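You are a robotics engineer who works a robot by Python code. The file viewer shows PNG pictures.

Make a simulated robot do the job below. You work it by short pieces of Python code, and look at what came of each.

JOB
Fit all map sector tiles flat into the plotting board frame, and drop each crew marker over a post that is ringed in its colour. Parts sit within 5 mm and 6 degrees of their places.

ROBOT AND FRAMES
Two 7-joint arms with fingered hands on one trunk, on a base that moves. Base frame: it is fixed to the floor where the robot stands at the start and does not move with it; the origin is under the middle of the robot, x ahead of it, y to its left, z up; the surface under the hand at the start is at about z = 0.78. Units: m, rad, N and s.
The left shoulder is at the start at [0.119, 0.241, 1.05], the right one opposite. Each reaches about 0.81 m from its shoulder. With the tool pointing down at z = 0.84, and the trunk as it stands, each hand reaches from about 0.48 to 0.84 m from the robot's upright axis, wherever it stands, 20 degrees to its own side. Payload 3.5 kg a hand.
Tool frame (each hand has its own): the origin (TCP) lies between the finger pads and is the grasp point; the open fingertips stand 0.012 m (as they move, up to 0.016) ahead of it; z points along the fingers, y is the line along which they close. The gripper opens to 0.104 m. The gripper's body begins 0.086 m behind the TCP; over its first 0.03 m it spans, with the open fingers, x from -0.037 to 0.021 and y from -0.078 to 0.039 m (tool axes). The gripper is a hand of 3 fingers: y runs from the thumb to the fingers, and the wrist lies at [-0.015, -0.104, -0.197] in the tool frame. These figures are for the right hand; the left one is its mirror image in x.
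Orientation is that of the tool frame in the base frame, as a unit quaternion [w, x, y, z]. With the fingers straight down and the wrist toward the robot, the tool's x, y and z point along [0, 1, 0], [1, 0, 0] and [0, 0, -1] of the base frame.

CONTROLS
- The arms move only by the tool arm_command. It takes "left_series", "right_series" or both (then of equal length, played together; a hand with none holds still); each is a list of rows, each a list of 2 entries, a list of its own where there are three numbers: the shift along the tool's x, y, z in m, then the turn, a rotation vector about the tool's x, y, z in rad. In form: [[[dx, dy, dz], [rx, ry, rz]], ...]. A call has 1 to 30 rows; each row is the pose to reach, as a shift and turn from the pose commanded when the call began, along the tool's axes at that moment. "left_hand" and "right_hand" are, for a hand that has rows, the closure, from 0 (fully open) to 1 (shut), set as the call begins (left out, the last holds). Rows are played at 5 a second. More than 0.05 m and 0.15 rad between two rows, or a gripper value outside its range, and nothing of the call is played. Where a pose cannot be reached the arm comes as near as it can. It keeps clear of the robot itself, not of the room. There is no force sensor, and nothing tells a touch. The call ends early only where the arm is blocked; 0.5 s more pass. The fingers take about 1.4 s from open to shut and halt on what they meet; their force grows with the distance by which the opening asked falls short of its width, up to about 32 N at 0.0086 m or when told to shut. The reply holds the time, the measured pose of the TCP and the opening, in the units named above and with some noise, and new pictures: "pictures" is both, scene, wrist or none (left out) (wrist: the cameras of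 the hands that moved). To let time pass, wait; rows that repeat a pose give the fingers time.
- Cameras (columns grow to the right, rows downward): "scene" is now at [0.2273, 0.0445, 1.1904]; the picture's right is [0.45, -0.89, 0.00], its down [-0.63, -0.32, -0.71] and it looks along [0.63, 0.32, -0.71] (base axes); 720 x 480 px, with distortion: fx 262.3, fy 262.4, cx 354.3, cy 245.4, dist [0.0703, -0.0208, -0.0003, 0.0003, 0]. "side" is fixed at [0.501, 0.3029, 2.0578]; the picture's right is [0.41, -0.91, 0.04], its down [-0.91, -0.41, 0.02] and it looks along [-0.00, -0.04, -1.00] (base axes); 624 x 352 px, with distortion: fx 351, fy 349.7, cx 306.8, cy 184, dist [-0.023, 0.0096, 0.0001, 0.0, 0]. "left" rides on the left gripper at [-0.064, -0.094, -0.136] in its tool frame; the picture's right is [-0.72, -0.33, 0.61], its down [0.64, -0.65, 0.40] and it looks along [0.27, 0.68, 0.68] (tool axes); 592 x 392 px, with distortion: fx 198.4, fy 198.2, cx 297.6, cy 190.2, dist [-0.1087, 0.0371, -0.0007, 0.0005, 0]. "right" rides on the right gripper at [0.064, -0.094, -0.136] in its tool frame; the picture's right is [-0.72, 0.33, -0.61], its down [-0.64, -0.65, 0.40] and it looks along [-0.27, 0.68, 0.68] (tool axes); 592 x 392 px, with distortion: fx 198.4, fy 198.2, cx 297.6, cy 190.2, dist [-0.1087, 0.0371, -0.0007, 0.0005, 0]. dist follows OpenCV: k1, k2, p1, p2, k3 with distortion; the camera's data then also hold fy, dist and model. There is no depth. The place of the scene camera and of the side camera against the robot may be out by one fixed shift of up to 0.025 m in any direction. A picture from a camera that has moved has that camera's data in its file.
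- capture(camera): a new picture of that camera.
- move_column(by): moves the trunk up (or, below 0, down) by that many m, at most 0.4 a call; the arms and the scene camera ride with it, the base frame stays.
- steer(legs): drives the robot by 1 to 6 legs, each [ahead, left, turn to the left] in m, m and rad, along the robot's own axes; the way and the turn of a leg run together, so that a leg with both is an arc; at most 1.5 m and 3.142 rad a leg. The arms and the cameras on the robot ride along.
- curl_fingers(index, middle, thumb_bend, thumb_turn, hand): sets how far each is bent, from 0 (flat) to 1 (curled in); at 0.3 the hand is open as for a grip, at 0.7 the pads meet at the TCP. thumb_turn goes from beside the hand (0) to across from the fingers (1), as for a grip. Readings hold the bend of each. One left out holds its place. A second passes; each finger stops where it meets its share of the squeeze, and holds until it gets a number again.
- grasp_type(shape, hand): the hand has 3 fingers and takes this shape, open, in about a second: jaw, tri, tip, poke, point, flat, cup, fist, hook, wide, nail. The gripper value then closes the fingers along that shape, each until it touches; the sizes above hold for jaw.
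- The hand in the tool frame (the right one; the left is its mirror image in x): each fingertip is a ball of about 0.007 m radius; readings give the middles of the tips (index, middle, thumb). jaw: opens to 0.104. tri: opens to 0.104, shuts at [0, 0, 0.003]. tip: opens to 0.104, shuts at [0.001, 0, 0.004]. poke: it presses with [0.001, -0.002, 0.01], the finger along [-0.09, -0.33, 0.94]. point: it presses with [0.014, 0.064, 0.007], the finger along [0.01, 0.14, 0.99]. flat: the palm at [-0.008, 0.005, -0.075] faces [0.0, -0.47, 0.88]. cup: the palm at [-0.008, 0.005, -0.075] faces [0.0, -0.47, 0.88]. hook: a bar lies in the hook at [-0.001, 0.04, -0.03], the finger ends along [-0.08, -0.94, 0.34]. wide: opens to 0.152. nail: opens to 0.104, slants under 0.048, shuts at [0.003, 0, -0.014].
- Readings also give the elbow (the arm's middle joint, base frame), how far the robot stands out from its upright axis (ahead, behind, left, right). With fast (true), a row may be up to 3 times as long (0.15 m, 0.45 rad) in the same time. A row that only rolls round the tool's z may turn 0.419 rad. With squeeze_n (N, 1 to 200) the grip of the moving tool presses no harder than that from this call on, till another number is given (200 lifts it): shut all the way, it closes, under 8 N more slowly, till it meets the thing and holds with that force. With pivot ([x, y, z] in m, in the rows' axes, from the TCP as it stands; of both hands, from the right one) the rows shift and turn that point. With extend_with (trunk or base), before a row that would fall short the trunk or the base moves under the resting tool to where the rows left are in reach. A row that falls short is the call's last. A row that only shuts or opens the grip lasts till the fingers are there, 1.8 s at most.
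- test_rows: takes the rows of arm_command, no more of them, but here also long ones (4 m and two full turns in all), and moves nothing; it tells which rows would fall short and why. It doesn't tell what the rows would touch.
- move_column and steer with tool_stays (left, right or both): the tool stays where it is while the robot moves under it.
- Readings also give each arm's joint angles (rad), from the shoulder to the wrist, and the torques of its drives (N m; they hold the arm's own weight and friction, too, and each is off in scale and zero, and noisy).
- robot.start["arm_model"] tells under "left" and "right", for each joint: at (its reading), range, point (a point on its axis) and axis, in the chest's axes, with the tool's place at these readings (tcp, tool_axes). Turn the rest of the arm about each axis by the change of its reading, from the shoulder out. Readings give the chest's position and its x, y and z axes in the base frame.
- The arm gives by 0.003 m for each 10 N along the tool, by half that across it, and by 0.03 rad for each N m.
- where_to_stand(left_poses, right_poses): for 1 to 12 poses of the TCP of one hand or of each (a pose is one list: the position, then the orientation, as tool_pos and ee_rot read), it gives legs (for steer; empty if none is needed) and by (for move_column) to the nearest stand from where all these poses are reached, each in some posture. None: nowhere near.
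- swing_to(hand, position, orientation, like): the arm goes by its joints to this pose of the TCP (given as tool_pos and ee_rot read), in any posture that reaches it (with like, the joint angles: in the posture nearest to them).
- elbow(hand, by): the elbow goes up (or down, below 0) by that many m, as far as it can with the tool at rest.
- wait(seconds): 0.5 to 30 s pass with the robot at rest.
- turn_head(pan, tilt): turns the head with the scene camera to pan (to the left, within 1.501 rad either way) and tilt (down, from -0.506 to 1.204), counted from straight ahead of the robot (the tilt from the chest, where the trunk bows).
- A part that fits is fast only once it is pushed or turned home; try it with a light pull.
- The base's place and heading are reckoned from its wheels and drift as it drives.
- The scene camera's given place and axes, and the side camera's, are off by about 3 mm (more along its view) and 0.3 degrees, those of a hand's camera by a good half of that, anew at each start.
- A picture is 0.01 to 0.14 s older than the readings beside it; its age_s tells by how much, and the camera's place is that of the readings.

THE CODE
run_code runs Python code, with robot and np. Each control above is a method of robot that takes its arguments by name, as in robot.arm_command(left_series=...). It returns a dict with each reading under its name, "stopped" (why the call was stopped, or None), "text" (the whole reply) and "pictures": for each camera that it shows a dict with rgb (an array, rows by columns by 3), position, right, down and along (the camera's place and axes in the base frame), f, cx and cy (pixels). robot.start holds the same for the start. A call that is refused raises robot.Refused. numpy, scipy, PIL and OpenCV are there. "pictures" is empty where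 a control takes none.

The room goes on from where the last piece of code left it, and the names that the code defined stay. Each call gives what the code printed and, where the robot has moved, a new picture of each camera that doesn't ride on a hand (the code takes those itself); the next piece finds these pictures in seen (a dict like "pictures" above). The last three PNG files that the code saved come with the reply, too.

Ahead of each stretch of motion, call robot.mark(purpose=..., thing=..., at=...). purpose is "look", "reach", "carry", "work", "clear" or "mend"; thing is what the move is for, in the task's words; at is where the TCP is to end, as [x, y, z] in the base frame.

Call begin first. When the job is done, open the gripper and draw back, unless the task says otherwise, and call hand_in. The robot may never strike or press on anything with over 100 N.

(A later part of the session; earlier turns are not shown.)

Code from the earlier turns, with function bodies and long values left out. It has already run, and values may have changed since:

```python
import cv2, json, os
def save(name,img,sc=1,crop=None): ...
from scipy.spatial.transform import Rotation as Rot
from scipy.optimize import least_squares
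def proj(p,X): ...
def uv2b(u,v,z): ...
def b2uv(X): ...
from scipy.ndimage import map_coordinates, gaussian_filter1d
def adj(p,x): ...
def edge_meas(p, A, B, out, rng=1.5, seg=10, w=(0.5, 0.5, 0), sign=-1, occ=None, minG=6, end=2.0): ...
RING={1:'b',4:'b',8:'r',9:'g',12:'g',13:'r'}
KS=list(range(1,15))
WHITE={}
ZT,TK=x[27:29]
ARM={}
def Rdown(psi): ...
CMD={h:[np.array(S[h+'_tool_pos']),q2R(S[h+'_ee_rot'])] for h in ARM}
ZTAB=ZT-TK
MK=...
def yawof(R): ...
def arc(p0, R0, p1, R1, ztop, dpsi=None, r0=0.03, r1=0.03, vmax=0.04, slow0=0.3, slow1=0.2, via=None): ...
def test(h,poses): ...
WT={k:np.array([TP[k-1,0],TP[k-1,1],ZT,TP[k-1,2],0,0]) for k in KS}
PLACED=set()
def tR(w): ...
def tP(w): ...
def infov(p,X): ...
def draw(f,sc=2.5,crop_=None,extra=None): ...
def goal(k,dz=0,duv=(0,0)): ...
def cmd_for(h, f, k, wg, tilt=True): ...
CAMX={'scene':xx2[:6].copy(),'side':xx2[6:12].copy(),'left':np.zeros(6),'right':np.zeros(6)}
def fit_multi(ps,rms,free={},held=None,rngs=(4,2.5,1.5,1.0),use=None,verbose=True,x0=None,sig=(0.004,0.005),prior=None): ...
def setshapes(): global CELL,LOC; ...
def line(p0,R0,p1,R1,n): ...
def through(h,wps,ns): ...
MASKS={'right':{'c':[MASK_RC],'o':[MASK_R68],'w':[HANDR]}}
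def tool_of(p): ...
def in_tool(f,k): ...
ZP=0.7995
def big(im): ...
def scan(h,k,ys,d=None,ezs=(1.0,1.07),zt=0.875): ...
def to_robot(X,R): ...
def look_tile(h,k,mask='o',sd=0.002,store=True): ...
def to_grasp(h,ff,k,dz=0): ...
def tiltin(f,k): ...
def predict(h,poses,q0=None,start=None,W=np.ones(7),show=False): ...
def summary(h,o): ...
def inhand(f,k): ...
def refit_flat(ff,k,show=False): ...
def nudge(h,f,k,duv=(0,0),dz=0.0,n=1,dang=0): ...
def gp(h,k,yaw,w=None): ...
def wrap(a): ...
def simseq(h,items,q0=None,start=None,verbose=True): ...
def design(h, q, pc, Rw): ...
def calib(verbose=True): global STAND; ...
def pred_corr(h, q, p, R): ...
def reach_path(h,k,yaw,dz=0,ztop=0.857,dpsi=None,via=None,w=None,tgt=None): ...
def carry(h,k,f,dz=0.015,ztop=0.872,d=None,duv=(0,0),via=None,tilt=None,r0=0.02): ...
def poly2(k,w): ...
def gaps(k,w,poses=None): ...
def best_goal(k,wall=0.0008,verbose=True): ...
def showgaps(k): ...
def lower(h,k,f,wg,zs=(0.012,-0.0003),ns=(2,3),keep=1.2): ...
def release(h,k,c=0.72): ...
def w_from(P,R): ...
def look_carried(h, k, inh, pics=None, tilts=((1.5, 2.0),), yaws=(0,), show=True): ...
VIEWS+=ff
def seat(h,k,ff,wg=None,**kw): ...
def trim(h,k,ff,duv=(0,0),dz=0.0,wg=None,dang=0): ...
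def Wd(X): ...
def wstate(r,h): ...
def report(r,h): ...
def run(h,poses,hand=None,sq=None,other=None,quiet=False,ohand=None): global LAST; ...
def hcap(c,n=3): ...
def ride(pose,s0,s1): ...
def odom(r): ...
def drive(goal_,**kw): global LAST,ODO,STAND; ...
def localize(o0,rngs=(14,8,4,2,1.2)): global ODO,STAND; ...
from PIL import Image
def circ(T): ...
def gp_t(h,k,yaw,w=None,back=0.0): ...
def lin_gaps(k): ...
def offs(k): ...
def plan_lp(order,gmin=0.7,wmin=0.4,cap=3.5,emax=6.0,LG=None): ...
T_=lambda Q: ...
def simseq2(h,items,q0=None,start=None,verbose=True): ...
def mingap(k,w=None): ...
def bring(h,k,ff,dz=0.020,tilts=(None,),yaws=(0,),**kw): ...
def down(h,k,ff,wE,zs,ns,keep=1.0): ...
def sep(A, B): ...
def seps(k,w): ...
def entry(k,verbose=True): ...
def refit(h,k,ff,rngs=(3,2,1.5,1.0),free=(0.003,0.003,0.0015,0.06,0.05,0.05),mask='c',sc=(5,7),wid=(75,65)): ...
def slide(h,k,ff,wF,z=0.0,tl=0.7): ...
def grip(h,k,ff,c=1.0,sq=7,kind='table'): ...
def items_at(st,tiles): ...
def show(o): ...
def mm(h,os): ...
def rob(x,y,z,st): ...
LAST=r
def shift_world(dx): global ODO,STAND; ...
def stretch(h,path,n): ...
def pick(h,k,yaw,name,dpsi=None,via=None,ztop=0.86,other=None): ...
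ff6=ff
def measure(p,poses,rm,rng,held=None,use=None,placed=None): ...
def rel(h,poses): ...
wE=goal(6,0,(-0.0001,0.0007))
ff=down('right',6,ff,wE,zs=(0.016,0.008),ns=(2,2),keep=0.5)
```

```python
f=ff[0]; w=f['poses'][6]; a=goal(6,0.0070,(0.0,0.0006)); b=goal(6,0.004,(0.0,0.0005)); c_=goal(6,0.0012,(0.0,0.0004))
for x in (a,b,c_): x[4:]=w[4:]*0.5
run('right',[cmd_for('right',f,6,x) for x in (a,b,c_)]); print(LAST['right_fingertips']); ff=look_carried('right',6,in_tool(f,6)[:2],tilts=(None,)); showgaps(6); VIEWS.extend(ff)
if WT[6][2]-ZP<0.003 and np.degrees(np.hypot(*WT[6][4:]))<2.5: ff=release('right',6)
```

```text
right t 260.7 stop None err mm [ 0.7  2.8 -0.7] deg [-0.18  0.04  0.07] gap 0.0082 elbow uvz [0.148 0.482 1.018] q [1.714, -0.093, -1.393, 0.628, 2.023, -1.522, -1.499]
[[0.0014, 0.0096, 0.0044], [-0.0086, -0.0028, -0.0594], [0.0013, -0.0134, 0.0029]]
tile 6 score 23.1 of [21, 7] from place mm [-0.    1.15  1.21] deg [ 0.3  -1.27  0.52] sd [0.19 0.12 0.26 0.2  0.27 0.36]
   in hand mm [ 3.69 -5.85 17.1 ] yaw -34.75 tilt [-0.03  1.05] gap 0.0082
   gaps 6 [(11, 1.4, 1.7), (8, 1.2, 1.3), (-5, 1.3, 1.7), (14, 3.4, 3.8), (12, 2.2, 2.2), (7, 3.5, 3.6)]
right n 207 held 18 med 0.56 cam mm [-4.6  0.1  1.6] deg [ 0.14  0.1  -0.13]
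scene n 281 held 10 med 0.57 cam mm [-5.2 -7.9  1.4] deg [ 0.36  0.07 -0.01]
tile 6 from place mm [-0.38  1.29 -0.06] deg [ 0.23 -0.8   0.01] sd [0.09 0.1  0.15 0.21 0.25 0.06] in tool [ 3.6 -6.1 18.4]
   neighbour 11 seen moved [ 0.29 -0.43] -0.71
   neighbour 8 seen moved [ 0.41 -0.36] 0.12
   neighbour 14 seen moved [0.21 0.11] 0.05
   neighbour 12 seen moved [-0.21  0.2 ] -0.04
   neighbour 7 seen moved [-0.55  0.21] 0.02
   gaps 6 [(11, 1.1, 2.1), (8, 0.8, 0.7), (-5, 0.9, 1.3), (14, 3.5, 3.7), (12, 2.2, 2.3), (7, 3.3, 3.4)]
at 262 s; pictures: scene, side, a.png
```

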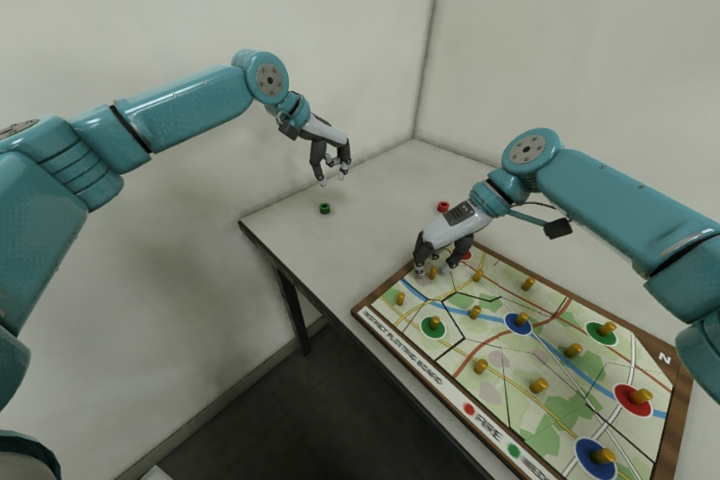

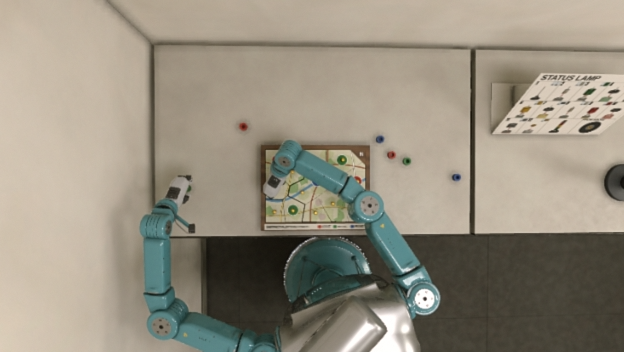

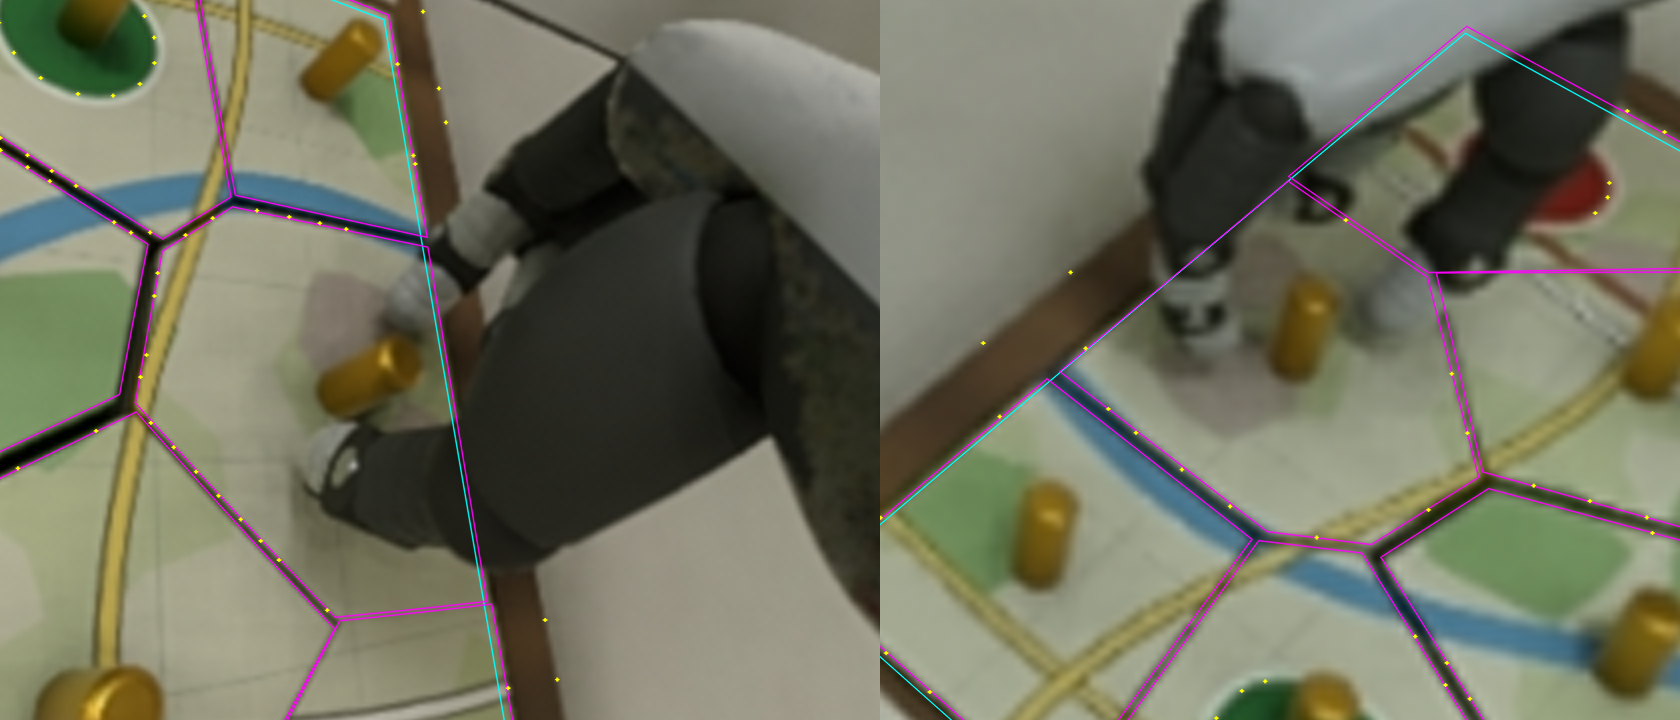

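```python
print(MK,ZT-TK,ZTAB)
WT[6][4:]=0; WT[6][2]=ZP
cand=[]
for i,f in enumerate(VIEWS):
    p=f['p']
    if p['cam']=='side': continue
    for m,c in MK.items():
        X=uv2b(c[0],c[1],0.791)
        if not infov(p,X[None])[0]: continue
        uv=proj(p,X); d=np.linalg.norm(X-p['position'])
        if not(25<uv[0]<p['rgb'].shape[1]-25 and 25<uv[1]<p['rgb'].shape[0]-25): continue
        px=p['rgb'][int(uv[1])-2:int(uv[1])+3,int(uv[0])-2:int(uv[0])+3].reshape(-1,3).mean(0); ch='rgb'.index(m[0])
        if px[ch]>1.35*np.sort(px)[0] and px.argmax()==ch: cand.append((d/p['f'],m,i,p['cam'],uv))
cand.sort(key=lambda x:x[0]); pickv=[]; seen_=set()
for c in cand:
    key=(c[1],c[3],round(c[0]*1e4))
    if key in seen_: continue
    seen_.add(key); pickv.append(c)
print([(c[1],c[2],c[3],round(c[0]*1e3,2)) for c in pickv[:40]])
ims=[cv2.resize(VIEWS[i]['p']['rgb'][int(uv[1])-24:int(uv[1])+24,int(uv[0])-24:int(uv[0])+24],None,fx=8,fy=8,interpolation=cv2.INTER_CUBIC) for d,m,i,cam,uv in pickv[:8]]
save('a.png',np.vstack([np.hstack(ims[:4]),np.hstack(ims[4:8])]))
```

```text
{'r1': array([-0.2406,  0.753 ]), 'g1': array([-0.444,  0.532]), 'b1': array([0.252 , 0.7106]), 'r2': array([0.295 , 0.6534]), 'g2': array([0.3516, 0.6314]), 'b2': array([0.5374, 0.5714])} 0.7818057807625856 0.7822957228931852
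[('b2', 184, 'right', np.float64(0.77)), ('r1', 25, 'left', np.float64(1.03)), ('r2', 196, 'right', np.float64(1.09)), ('g2', 182, 'right', np.float64(1.2)), ('b1', 196, 'right', np.float64(1.24)), ('b1', 208, 'right', np.float64(1.31)), ('g2', 168, 'right', np.float64(1.32)), ('r1', 21, 'left', np.float64(1.45)), ('r2', 182, 'right', np.float64(1.45)), ('r2', 184, 'right', np.float64(1.46)), ('b1', 18, 'right', np.float64(1.52)), ('b1', 12, 'right', np.float64(1.56)), ('b1', 63, 'left', np.float64(1.57)), ('r2', 106, 'left', np.float64(1.59)), ('r2', 7, 'right', np.float64(1.65)), ('g2', 7, 'right', np.float64(1.68)), ('b1', 106, 'left', np.float64(1.69)), ('g2', 106, 'left', np.float64(1.7)), ('b1', 182, 'right', np.float64(1.73)), ('r2', 140, 'right', np.float64(1.84)), ('b1', 7, 'right', np.float64(1.85)), ('r1', 190, 'right', np.float64(1.89)), ('b1', 31, 'left', np.float64(1.91)), ('r2', 94, 'left', np.float64(1.93)), ('r2', 31, 'left', np.float64(1.96)), ('r2', 4, 'right', np.float64(1.97)), ('g2', 94, 'left', np.float64(1.97)), ('g2', 4, 'right', np.float64(1.98)), ('r2', 160, 'left', np.float64(2.12)), ('b1', 4, 'right', np.float64(2.14)), ('g1', 148, 'right', np.float64(2.14)), ('b1', 140, 'right', np.float64(2.15)), ('g1', 146, 'right', np.float64(2.16)), ('r1', 202, 'right', np.float64(2.17)), ('g2', 31, 'left', np.float64(2.17)), ('b1', 29, 'left', np.float64(2.2)), ('g1', 131, 'scene', np.float64(2.21)), ('b1', 166, 'left', np.float64(2.25)), ('b1', 202, 'right', np.float64(2.26)), ('g1', 2, 'left', np.float64(2.28))]
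at 262 s; pictures: a.png
```

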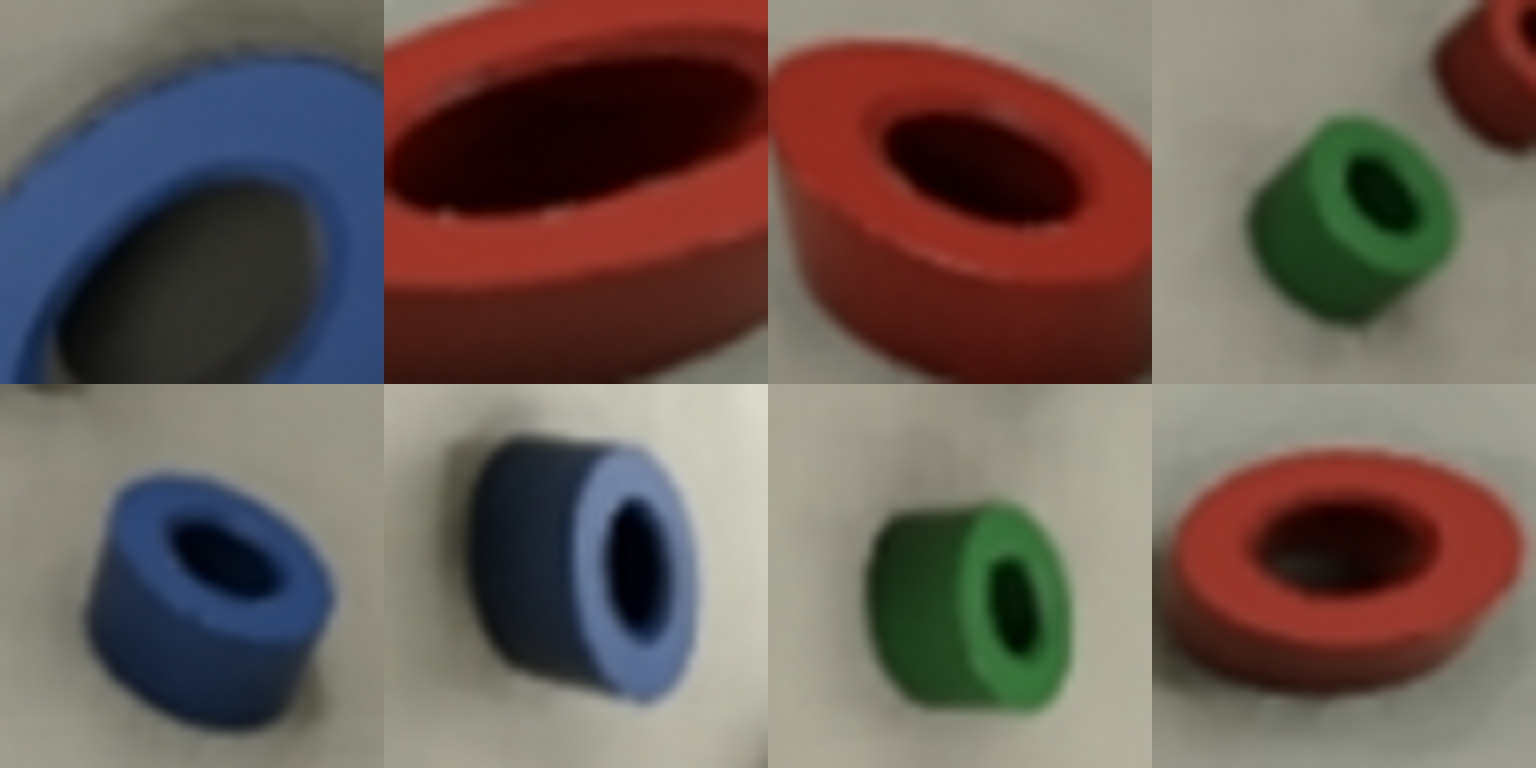

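```python
MS=np.array([0.0135,0.0078,0.018,0.007])   # outer radius, hole mouth radius, height, bore radius
ZTB=ZT-TK
def mk_local(typ,a,S=None):
    Ro,Rm,H,Rb=MS if S is None else S; a=np.asarray(a,float)
    if typ in('s1','s2'): return np.c_[Ro*np.cos(a[:,0]),Ro*np.sin(a[:,0]),H*a[:,1]]
    r,z={'to':(Ro-0.0002,H-0.0002),'tn':(Ro-0.0003,H-0.0002),'bo':(Ro-0.0002,0.0002),'hn':(Rm,H),'hf':(Rb,H-(Rm-Rb))}[typ]
    return np.c_[r*np.cos(a[:,0]),r*np.sin(a[:,0]),np.full(len(a),z)]
def mk_world(typ,a,w,S=None): return mk_local(typ,a,S)@tR(w).T+tP(w)
def mk_meas(p,w,col,rng,occ=None,types=None):
    c=tR(w).T@(p['position']-tP(w)); f0=np.arctan2(c[1],c[0]); al=np.arccos(min(0.99,MS[0]/np.hypot(c[0],c[1]))); rows=[]
    oth={'r':(0,.6,.4),'g':(.5,0,.5),'b':(.6,.4,0)}[col]; dom={'r':(1,0,0),'g':(0,1,0),'b':(0,0,1)}[col]; Rw=tR(w)
    for typ,a0,a1,n,wt,sg,mg in [('to',f0+al,f0+2*np.pi-al,8,oth,1,8),('bo',f0-al,f0+al,7,oth,1,8),('tn',f0-al*0.8,f0+al*0.8,5,dom,-1,5),('hn',f0-1.2,f0+1.2,4,dom,1,8),('hf',f0+np.pi-1.2,f0+np.pi+1.2,4,dom,1,8)]:
        if types and typ not in types: continue
        A=np.linspace(a0,a1,n+1)
        for x,y in zip(A,A[1:]):
            m=(x+y)/2; Q=mk_world(typ,[[x,0],[y,0],[m,0]],w); sh=(Q[2]-(Q[0]+Q[1])/2)*2/3; o=Rw@[np.cos(m),np.sin(m),0]
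            for r in edge_meas(p,Q[0]+sh,Q[1]+sh,o,rng,seg=40,w=wt,sign=sg,occ=occ,minG=mg,end=0.05):
                am=x+(y-x)*r[0]; X=mk_world(typ,[[am,0]],w)[0]; rows.append((typ,(am,0),proj(p,X)+r[2]*r[4],r[2],0.3 if typ in('tn','hf') else 0.2))
    for typ,a in (('s1',f0+al),('s2',f0-al)):
        if types and typ not in types: continue
        Q=mk_world(typ,[[a,0.08],[a,0.92]],w)
        for r in edge_meas(p,Q[0],Q[1],Rw@[np.cos(a),np.sin(a),0],rng,seg=6,w=oth,sign=1,occ=occ,minG=8,end=0.3): rows.append((typ,(a,0.08+0.84*r[0]),r[1],r[2],0.2))
    return rows
MB=[0.0]
def mk_res(p,rows,w,S=None,b=None):
    if not rows: return np.zeros(0)
    b=MB[0] if b is None else b; X=np.vstack([mk_local(r[0],[r[1]],S) for r in rows])@tR(w).T+tP(w)
    return (((proj(p,X)-np.array([r[2] for r in rows]))*np.array([r[3] for r in rows])).sum(1)+b*np.array([r[0]!='tn' for r in rows]))/np.array([r[4] for r in rows])
def mk_draw(p,w,rows,sc=8,half=30):
    c=proj(p,tP(w)+[0,0,0.009]).round().astype(int); x0,y0=max(0,c[0]-half),max(0,c[1]-half); im=np.zeros((2*half,2*half,3),np.uint8); cr=p['rgb'][y0:y0+2*half,x0:x0+2*half]; im[:cr.shape[0],:cr.shape[1]]=cr
    im=cv2.resize(im,None,fx=sc,fy=sc,interpolation=cv2.INTER_CUBIC); T=lambda uv:(((uv-[x0,y0]+0.5)*sc-0.5)*16).round().astype(np.int32); A=np.c_[np.linspace(0,2*np.pi,50),np.zeros(50)]
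    for typ in('to','bo','hn'): cv2.polylines(im,[T(proj(p,mk_world(typ,A,w)))],True,(255,0,255),1,cv2.LINE_AA,4)
    for r in rows: cv2.circle(im,tuple(T(r[2]).tolist()),28,(255,255,0),-1,cv2.LINE_AA,4)
    return im
def hmask(f):
    m=np.zeros(f['p']['rgb'].shape[:2],np.uint8)
    for poly in f['rm'] or []: cv2.fillPoly(m,[np.array(poly,np.int32)],1)
    return m
MW={m:np.array([c[0],c[1],ZTB,0,0,0]) for m,c in MK.items()}
use=[(c[1],c[2]) for c in pickv if c[0]<0.0024]
names=list(MK); x=np.r_[MS,0,np.concatenate([MW[m][:2] for m in names])]
for rng in (3,2,1.2):
    R_=[mk_meas(VIEWS[i]['p'],MW[m],m[0],rng,hmask(VIEWS[i])) for m,i in use]; n=len(use)
    def fun(x):
        out=[]
        for j,(m,i) in enumerate(use):
            k=names.index(m); w=np.r_[x[5+2*k:7+2*k],ZTB,0,0,0]; p=dict(VIEWS[i]['p']); p['cx']+=x[17+2*j]; p['cy']+=x[18+2*j]; out.append(mk_res(p,R_[j],w,x[:4],x[4]))
        return np.concatenate(out+[x[17:]/0.4,[x[4]/0.1]])
    if len(x)==17: x=np.r_[x,np.zeros(2*n)]
    s=least_squares(fun,x,loss='soft_l1',x_scale=np.r_[[1e-4]*4,0.1,[1e-4]*12,[0.1]*(2*n)],max_nfev=12); x=s.x; MS=x[:4].copy(); MB[0]=x[4]
    for k,m in enumerate(names): MW[m][:2]=x[5+2*k:7+2*k]
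    print((MS*1000).round(2),round(x[4],2),np.median(np.abs(s.fun)).round(2))
for m in names: print(m,MW[m][:2].round(4),((MW[m][:2]-MK[m])*1000).round(1),sum(a==m for a,_ in use))
ims=[mk_draw(VIEWS[i]['p'],MW[m],R_[j],5,35) for j,(m,i) in enumerate(use[:8])]; save('a.png',np.vstack([np.hstack(ims[:4]),np.hstack(ims[4:8])]))
```

```text
[13.34  6.97 16.74  6.26] -0.18 0.48
[13.53  7.4  16.91  6.47] -0.26 0.44
[13.53  7.39 16.9   6.46] -0.25 0.43
r1 [-0.2417  0.7553] [-1.1  2.3] 5
g1 [-0.4439  0.5326] [0.1 0.6] 5
b1 [0.2541 0.7126] [2.1 2. ] 14
r2 [0.2966 0.6556] [1.6 2.2] 11
g2 [0.354  0.6328] [2.4 1.4] 7
b2 [0.5395 0.5728] [2.1 1.4] 2
at 262 s; pictures: a.png
```

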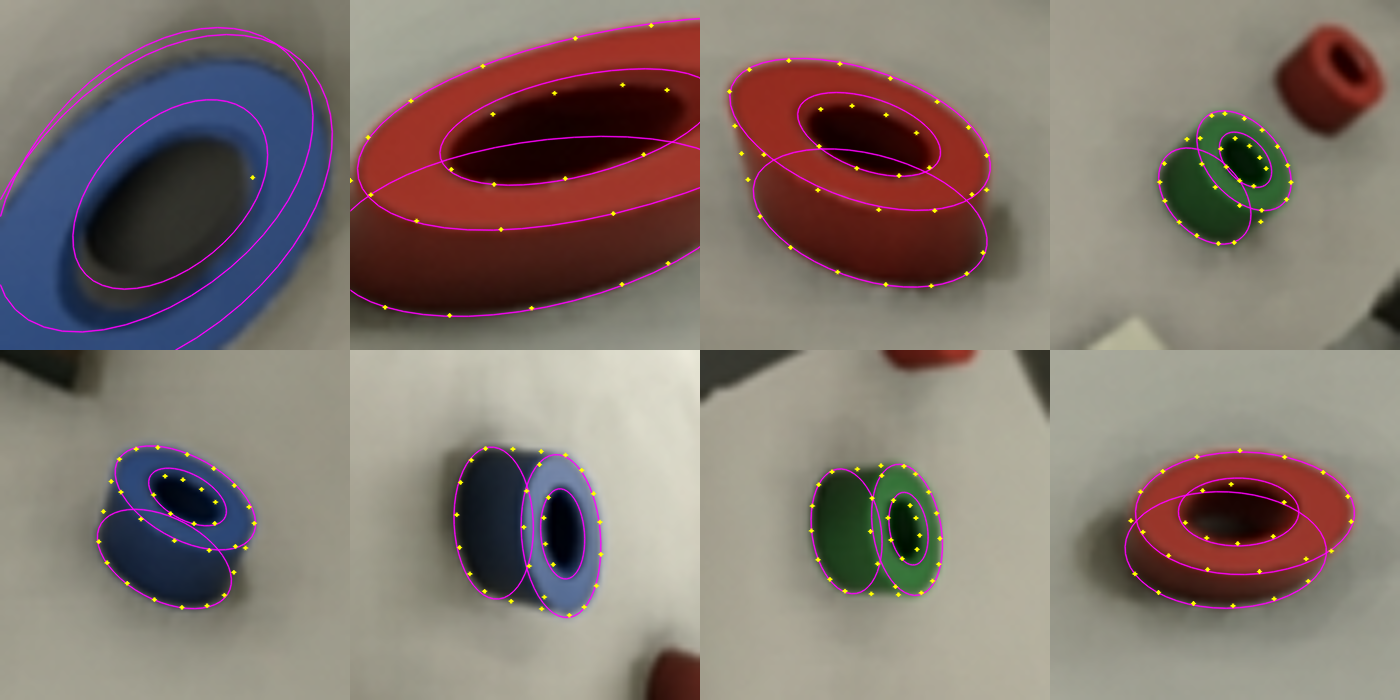

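```python
res=[]
for i,f in enumerate(VIEWS):
    p=f['p']
    if p['cam'] not in ARM: continue
    hm=hmask(f)
    for k in f['placed']:
        if k==f['held'] or k in RING: continue
        w=f['poses'][k]; P_=tP(w); d=np.linalg.norm(P_-p['position'])
        if not infov(p,P_[None])[0] or d>0.21: continue
        c=p['position']-P_; f0=np.arctan2(c[1],c[0]); al=np.arccos(0.0055/np.hypot(*c[:2])) if np.hypot(*c[:2])>0.05 else None
        if al is None: continue
        rr=[]
        for a in (f0+al,f0-al):
            o=np.array([np.cos(a),np.sin(a),0]); A=P_+o*0.0055+[0,0,0.006]; B=P_+o*0.0055+[0,0,0.02]
            m=edge_meas(p,A,B,o,2.5,seg=40,w=(0,0,1),sign=1,occ=hm,minG=8,end=0.3)
            if m: X=A+(B-A)*m[0][0]; rr.append(0.0055+m[0][4]/((proj(p,X+o*1e-4)-proj(p,X))@m[0][2]/1e-4))
        o=-np.array([np.cos(f0),np.sin(f0),0]); t=np.cross([0,0,1],o); X=P_+o*0.005+[0,0,0.0255]; m=edge_meas(p,X-t*0.0015,X+t*0.0015,o,3,seg=40,w=(0,0,1),sign=1,occ=hm,minG=8,end=0.05)
        hh=0.0255+m[0][4]/((proj(p,X+[0,0,1e-4])-proj(p,X))@m[0][2]/1e-4) if m else np.nan
        if len(rr)==2: res.append((np.mean(rr),(rr[0]-rr[1])/2,hh,i,k,d))
res=np.array(res); print(len(res),np.nanmedian(res[:,:3],0)*1000,np.nanstd(res[:,:3],0)*1000)
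b=res[np.argsort(res[:,5])]; ims=[]; done=set()
for r_ in b:
    i,k=int(r_[3]),int(r_[4])
    if (i//8,k) in done: continue
    done.add((i//8,k)); p=VIEWS[i]['p']; uv=proj(p,tP(VIEWS[i]['poses'][k])+[0,0,0.015]).astype(int)
    if 35<uv[0]<555 and 35<uv[1]<355: ims.append(cv2.resize(p['rgb'][uv[1]-35:uv[1]+35,uv[0]-35:uv[0]+35],None,fx=6,fy=6,interpolation=cv2.INTER_CUBIC))
save('a.png',np.hstack(ims[:4]))
```

```text
43 [ 5.7504 -0.0776 25.425 ] [0.1048 0.2216 0.3735]
at 262 s; pictures: a.png
```

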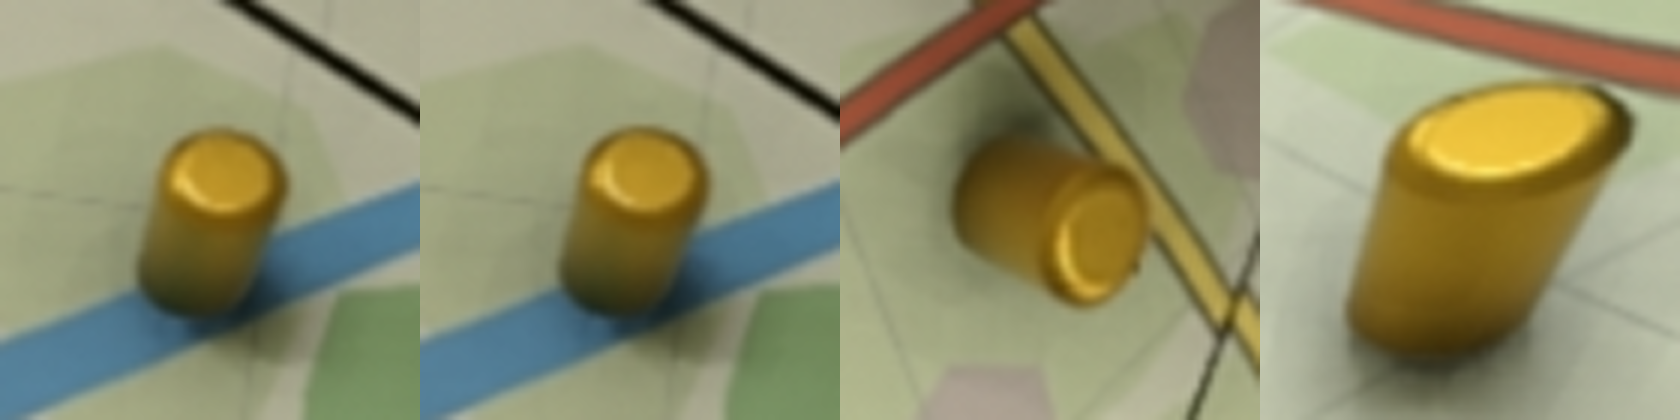

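```python
for m in MK: MK[m]=MW[m][:2].copy()
GM={'left':np.array([0.0019,-0.0029,0.0155]),'right':np.array([-0.0011,-0.0035,0.0155])}; PH=0.0258
def gm(h,w,yaw,dz=0): R=Rdown(np.radians(yaw)); return tP(w)+[0,0,dz]-R@GM[h],R
def postw(k,dz=0): return np.array([WT[k][0],WT[k][1],ZP+dz,0,0,0])
def simmk(h,items,q=None,cur=None):
    cur=cur or tuple(CMD[h])
    for m,k,y0,y1 in items:
        a=gm(h,MW[m],y0); o=predict(h,arc(*cur,*a,0.865),q,cur); q=o[-1][0]; cur=a; print(' reach',m,y0,summary(h,o))
        b=gm(h,postw(k,0.004),y1); o=predict(h,arc(*cur,*b,0.865),q,cur); q=o[-1][0]; cur=b; print(' carry',k,y1,summary(h,o))
print(b2uv(CAMX['scene'][:3]+VIEWS[-1]['p0']['position']),np.degrees(yawof(CMD['right'][1])))
simmk('right',[('g2',9,115,115),('r2',13,110,115),('b1',1,100,110),('b2',4,95,130)])
simmk('left',[('g1',12,10,-30),('r1',8,-10,-25)])
```

```text
[0.006  0.2189] 170.0824717585871
 reach g2 115 margin 0.34 (j2 row 0/17) q4min 0.69 |q6|min 1.18 q2max 1.44 elbow z 1.023..1.032 u 0.16..0.56 wrist u -0.08 qend [ 1.51  1.43 -1.36  1.56  2.14 -1.18 -1.26]
 carry 9 115 margin 0.71 (j6 row 2/11) q4min 1.57 |q6|min 1.05 q2max 1.44 elbow z 1.012..1.012 u 0.44..0.56 wrist u 0.21 qend [ 1.64  0.91 -1.38  1.64  1.79 -1.05 -0.61]
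 reach r2 110 margin 0.79 (j6 row 5/10) q4min 1.57 |q6|min 1.08 q2max 1.31 elbow z 1.018..1.022 u 0.44..0.54 wrist u 0.21 qend [ 1.53  1.3  -1.34  1.57  2.03 -1.1  -1.03]
 carry 13 115 margin 0.47 (j4 row 7/9) q4min 1.58 |q6|min 0.98 q2max 1.31 elbow z 1.021..1.021 u 0.51..0.54 wrist u 0.27 qend [ 1.59  1.2  -1.38  2.04  1.75 -0.98 -0.48]
 reach b1 100 margin 0.47 (j4 row 0/10) q4min 1.39 |q6|min 1.01 q2max 1.21 elbow z 1.011..1.011 u 0.49..0.52 wrist u 0.27 qend [ 1.56  1.11 -1.34  1.39  1.91 -1.05 -0.84]
 carry 1 110 margin 0.63 (j4 row 9/12) q4min 1.40 |q6|min 0.95 q2max 1.12 elbow z 1.012..1.012 u 0.40..0.50 wrist u 0.12 qend [ 1.68  0.76 -1.46  1.88  1.46 -0.95 -0.03]
 reach b2 95 margin 0.41 (j4 row 6/18) q4min 1.46 |q6|min 0.98 q2max 1.86 elbow z 1.020..1.058 u 0.40..0.60 wrist u 0.12 qend [ 1.66  1.83 -1.63  1.46  2.31 -1.2  -1.47]
 carry 4 130 margin 0.16 (j4 row 11/15) q4min 1.47 |q6|min 0.97 q2max 1.89 elbow z 1.023..1.023 u 0.52..0.61 wrist u 0.24 qend [ 1.61  1.22 -1.43  2.34  1.72 -0.97 -0.46]
 reach g1 10 margin 0.90 (j6 row 0/6) q4min 1.21 |q6|min 0.97 q2max 0.95 elbow z 1.001..1.001 u -0.43..-0.42 wrist u -0.48 qend [ 1.56  0.93 -1.27  1.21  1.64 -0.97 -0.43]
 carry 12 -30 margin 0.46 (j4 row 12/15) q4min 1.22 |q6|min 1.00 q2max 0.99 elbow z 0.993..0.993 u -0.43..-0.38 wrist u -0.48 qend [ 1.61  0.63 -1.41  2.05  1.34 -1.03  0.11]
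 reach r1 -10 margin -37.03 (j1 row 13/14) q4min -0.57 |q6|min 1.05 q2max 15.05 elbow z 0.799..0.914 u -0.40..0.01 wrist u -0.33 qend [ 40.     9.11  -2.25   4.38 -11.71 -13.55  37.92]
 carry 8 -25 margin -146.95 (j1 row 4/9) q4min -39.74 |q6|min 5.94 q2max 32.25 elbow z 0.792..1.044 u -0.44..0.14 wrist u -0.44 qend [-123.84  -25.04   32.89  -38.4   134.01   26.1     8.66]
at 262 s; pictures: none, as the robot has not moved
```

```python
MN={'r':'red (fire)','g':'green (medic)','b':'blue (boat)'}
calib(False); tgt=gm('right',MW['g2'],115)
path=reach_path('right','g2',115,dz=0.032,ztop=0.865,tgt=tgt); assert test('right',path).startswith('every')
robot.mark(purpose='reach',thing='green crew marker',at=[float(x) for x in tgt[0]])
run('right',path)
r=robot.grasp_type(shape='jaw',hand='right'); LAST=r; print(r['right_fingertips'],r['right_finger_gap'])
v=hcap('right'); vs=hcap('scene'); Image.fromarray(v['rgb']).resize((592*2,392*2),Image.LANCZOS).save('a.png')
g=fit_multi([vs],[None],free={k:[0.001,0.001,0.001,0.01,0.015,0.015] for k in PLACED},rngs=(1.5,1.0))
for k in KS: d=g[0]['poses'][k]-goal(k); print(k,(d[:3]*1000).round(1),np.degrees([wrap(d[3]),d[4],d[5]]).round(1))
save('b.png',draw(g[0],4,(345,220,705,480)))
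```

```text
reach g2 17 corr [-0.7  4.1  1. ] margin 0.34 (j2 row 0/17) q4min 0.69 |q6|min 1.26 q2max 1.45 elbow z 1.023..1.039 u 0.16..0.56 wrist u -0.08 qend [ 1.56  1.45 -1.33  1.58  2.13 -1.26 -1.21]
right t 266.2 stop None err mm [ 1.2  1.4 -1.7] deg [-0.09 -0.14  0.5 ] gap 0.0283 elbow uvz [0.562 0.39  1.037] q [1.553, 1.435, -1.318, 1.562, 2.129, -1.267, -1.222]
[[0.0056, 0.0574, 0.0029], [-0.0109, 0.0519, 0.0034], [0.0002, -0.0595, 0.0022]] 0.094
scene n 314 held 0 med 0.23 cam mm [-5.4 -7.9  1.2] deg [ 0.35  0.03 -0.01]
1 [1.4 0.5 0.2] [-0.1 -1.  -0.5]
2 [ 2.4  0.5 -0.3] [-0.6 -0.5 -1. ]
3 [-0.9  1.8 -0.1] [ 0.1 -0.7 -0.1]
4 [ 0.  -1.3  0.2] [ 0.4  0.1 -0.1]
5 [ 0.6  2.3 -0. ] [ 0.1 -0.  -0. ]
6 [-0.7  1.2 -0.2] [ 0.2 -0.2 -0.1]
7 [2.4 0.3 0. ] [-0.2  0.1 -0.5]
8 [-1.4  1.4  0. ] [ 0.2 -0.2  0.2]
9 [0.2 0.4 0.7] [0.1 0.1 0.2]
10 [ 1.8 -1.4  0.7] [-0.8 -1.1 -0.1]
11 [0.  3.2 0.1] [-0.3  0.4  0.1]
12 [-0.4 -2.1  2. ] [ 0.3 -0.4  0.3]
13 [0.5 0.1 0.8] [0.3 0.1 0. ]
14 [-1.1 -1.3 -0.1] [0.  0.1 0.1]
at 267 s; pictures: scene, side, a.png, b.png
```

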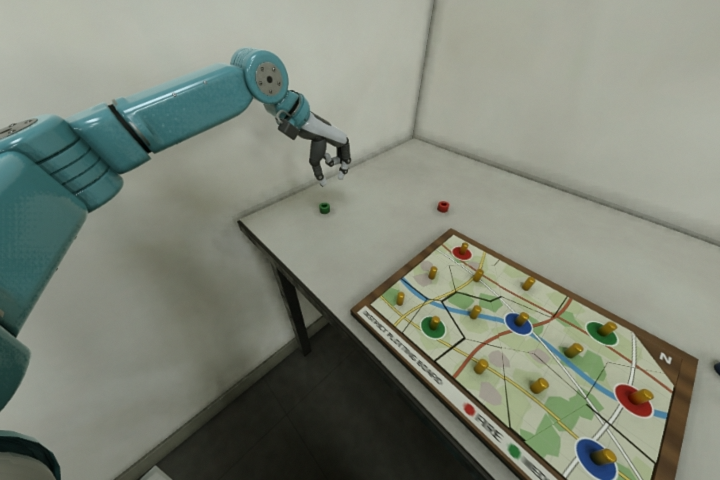

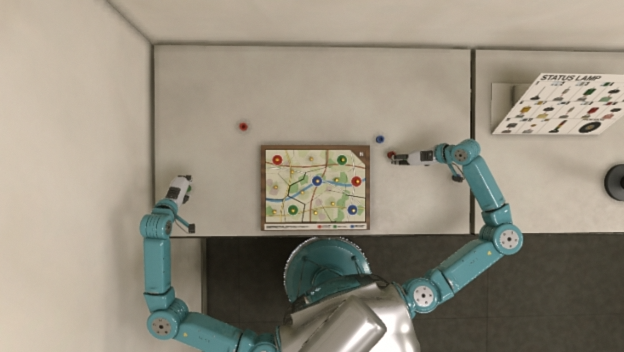

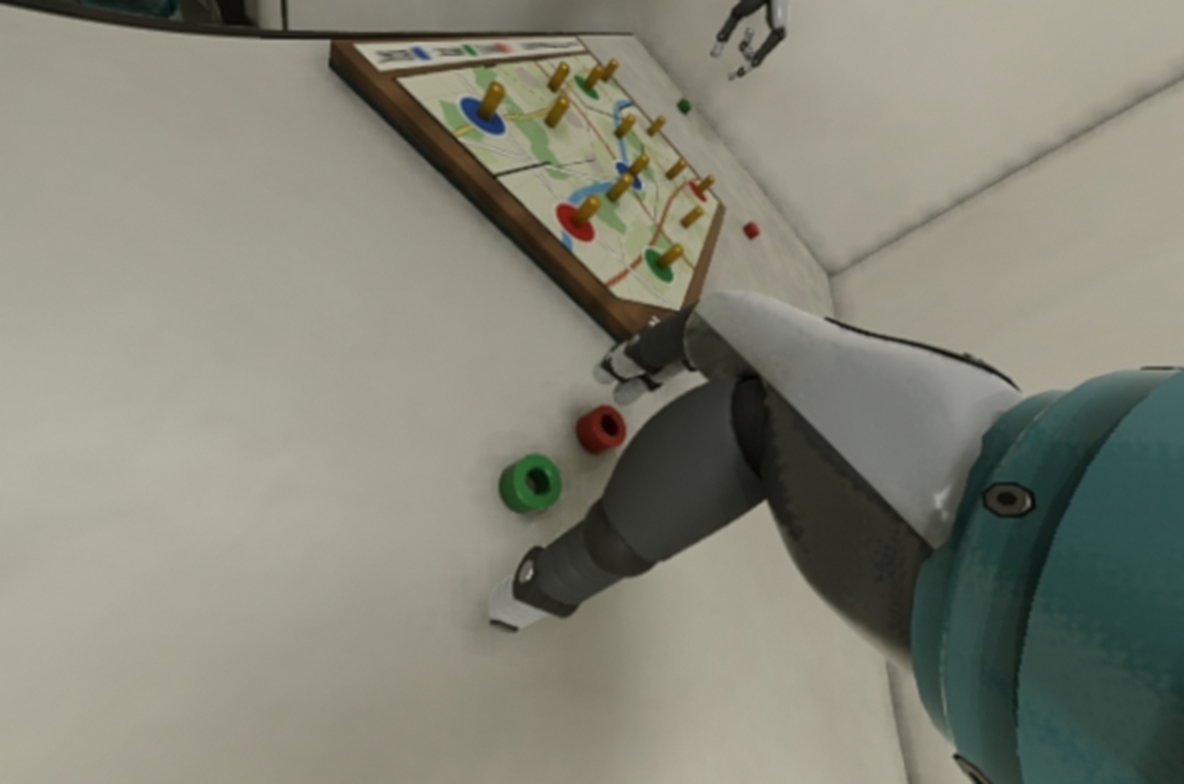

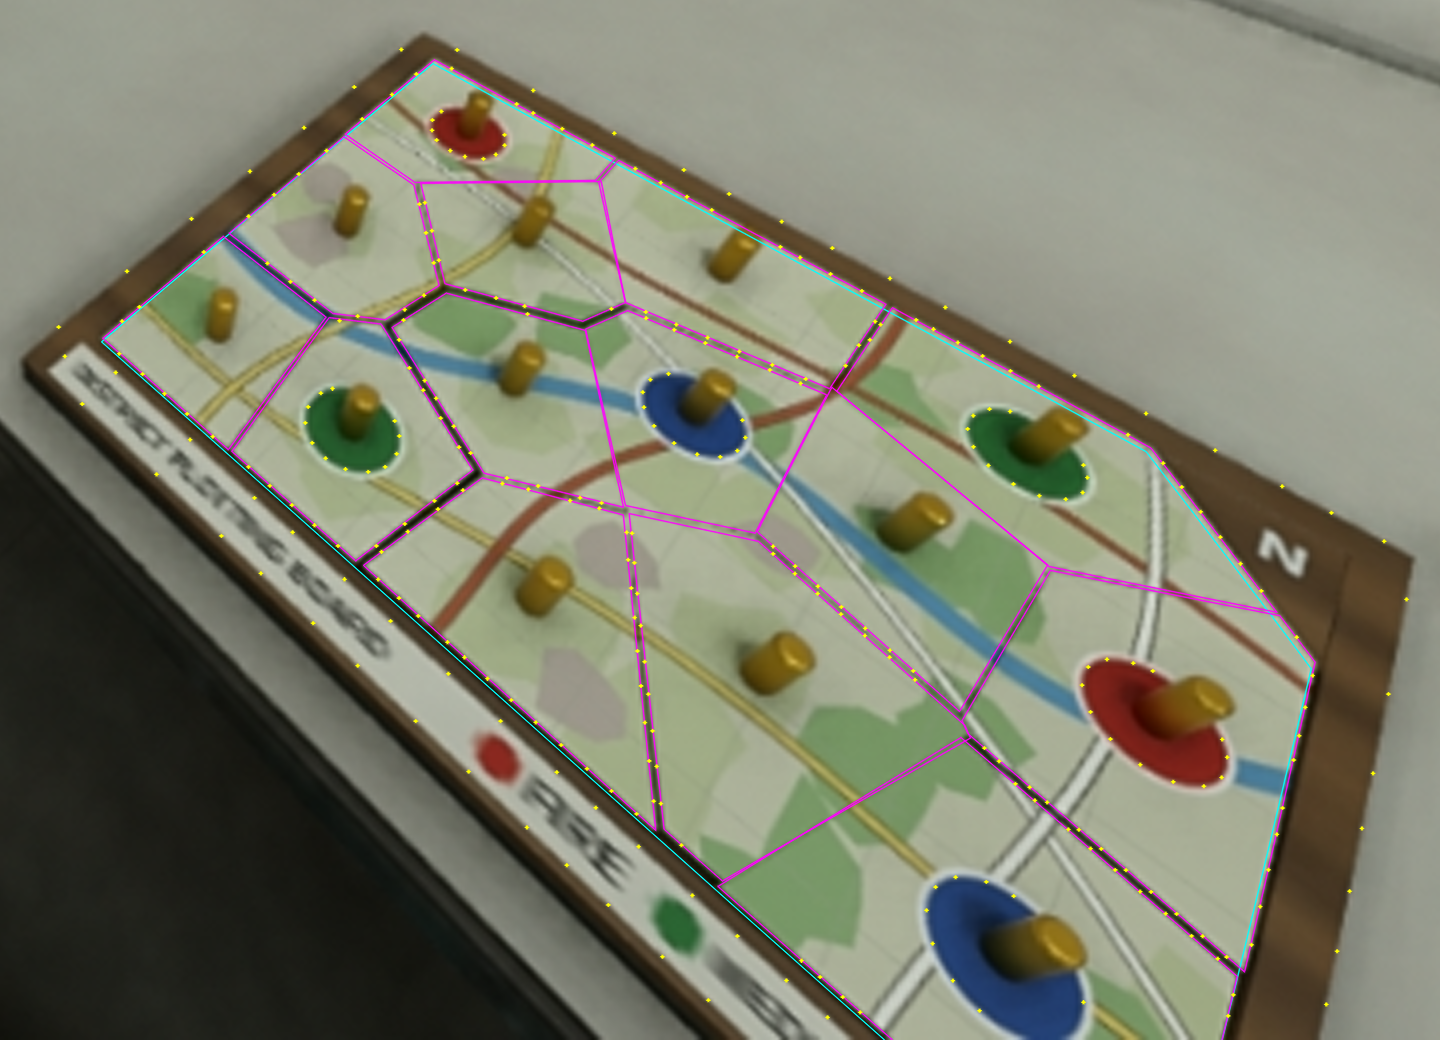

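```python
MASKS['right']['jw']=[[(591,180),(505,195),(410,155),(355,142),(340,150),(293,175),(293,195),(312,207),(298,248),(255,270),(238,305),(250,322),(330,295),(380,258),(440,340),(460,392),(591,392)]]
def look_mk(h,m,mode='table',mask='o',inh=None,rngs=(4,2.5,1.5,1.0),pics=None,show=True,sd=None):
    v,vs=pics or (hcap(h),hcap('scene')); col=m[0]
    if inh is not None: pw,Rw=tool_of(adj(v,CAMX[h])); MW[m]=w_from(pw+Rw@inh[0],Rw@inh[1])
    MK[m]=MW[m][:3].copy()
    g=fit_multi([v,vs],[MASKS[h][mask],None],rngs=(5,3,1.5,1.0),verbose=False,sig=(0.003,0.004)); CAMX[h]=g[0]['x'].copy(); CAMX['scene']=g[1]['x'].copy()
    pw,Rw=tool_of(g[0]['p'])
    if inh is not None: MW[m]=w_from(pw+Rw@inh[0],Rw@inh[1])
    w0=MW[m].copy(); sg=np.array(sd or ([0.004,0.004,0.0004,1e-5,0.003,0.003] if mode=='table' else [0.0015,0.0015,0.001,1e-5,0.05,0.05])); x=np.zeros(6)
    ps=[g[0]['p']]+([g[1]['p']] if infov(g[1]['p'],tP(w0)[None])[0] and np.all(np.abs(proj(g[1]['p'],tP(w0))-[360,240])<[350,232]) else [])
    occs=[FM.get((h,mode)),None]
    for rng in rngs:
        R_=[[r for r in mk_meas(p,w0+x,col,rng if p['cam'] in ARM else max(1,rng*0.6),o) if mk_ok(p,r,col)] for p,o in zip(ps,occs)]
        s=least_squares(lambda x:np.concatenate([mk_res(p,r,w0+x) for p,r in zip(ps,R_)]+[x/sg]),x,loss='soft_l1',x_scale=np.minimum(sg,0.003)); x=s.x
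    MW[m]=w0+x; MK[m]=MW[m][:3].copy(); sdv=np.sqrt(np.diag(np.linalg.inv(s.jac.T@s.jac))); t=Rw.T@(tP(MW[m])-pw); Rin=Rw.T@tR(MW[m])
    print(m,'refs',len(g[0]['rows']),'cam',(g[0]['x'][:3]*1000).round(1),'n',[len(r) for r in R_],'med',[np.median(np.abs(mk_res(p,r,MW[m]))).round(2) if r else None for p,r in zip(ps,R_)],'upd',(x[:3]*1000).round(1),'tilt',np.degrees(MW[m][4:]).round(1),'sd',(sdv*[1e3,1e3,1e3,57,57,57])[[0,1,2,4,5]].round(2),'in tool',(t*1000).round(2),np.degrees(Rin[:2,2]).round(1))
    if show: save('a.png',np.hstack([mk_draw(ps[0],MW[m],R_[0],9,45)]+([mk_draw(ps[1],MW[m],R_[1],15,27)] if len(ps)>1 else [])))
    return dict(g=g,w=MW[m].copy(),t=t,Rin=Rin,pw=pw,Rw=Rw,ps=ps,rows=R_,pics=(v,vs))
FM={}
def mk_ok(p,r,col):
    # the marker's colour must lie on the inner side of the edge
    sgn=1 if r[0] in('hn','hf') else -1; q=r[2]+sgn*1.3*r[3]; c=np.array([map_coordinates(p['f32'][...,i],[[q[1]],[q[0]]],order=1)[0] for i in range(3)])/np.array(p['white'])*np.mean(p['white']); ch='rgb'.index(col)
    return c.argmax()==ch and c[ch]>1.25*c.min()+3
print(WHITE)
mf=look_mk('right','g2',mask='jw',pics=(v,vs))
```

```text
{'scene': array([1.    , 1.    , 0.9067]), 'side': array([1.0779, 1.    , 0.8961]), 'left': array([0.9939, 1.    , 0.9146]), 'right': array([1.0345, 1.    , 0.9034])}
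g2 refs 118 cam [0.4 4.8 2. ] n [29] med [np.float64(0.56)] upd [ 1.2 -0.2  1.3] tilt [-0.  0.] sd [0.33 0.23 0.62 0.17 0.17] in tool [ 2.75 -5.21 45.46] [-0.2 -0.2]
at 267 s; pictures: a.png
```

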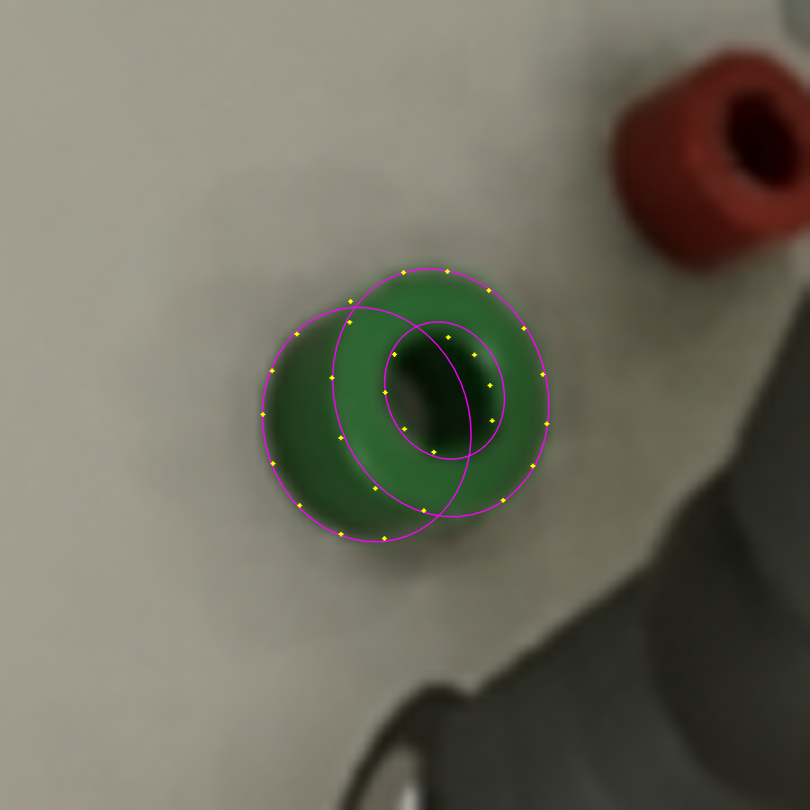

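```python
v=hcap('right'); vs=hcap('scene'); sd_=hcap('side')
from PIL import Image
save('a.png',cv2.resize(v['rgb'],None,fx=2,fy=2,interpolation=cv2.INTER_CUBIC)); save('b.png',cv2.resize(vs['rgb'],None,fx=2,fy=2,interpolation=cv2.INTER_CUBIC)); save('c.png',cv2.resize(sd_['rgb'],None,fx=2,fy=2,interpolation=cv2.INTER_CUBIC))
```

```text
at 267 s; pictures: a.png, b.png, c.png
```

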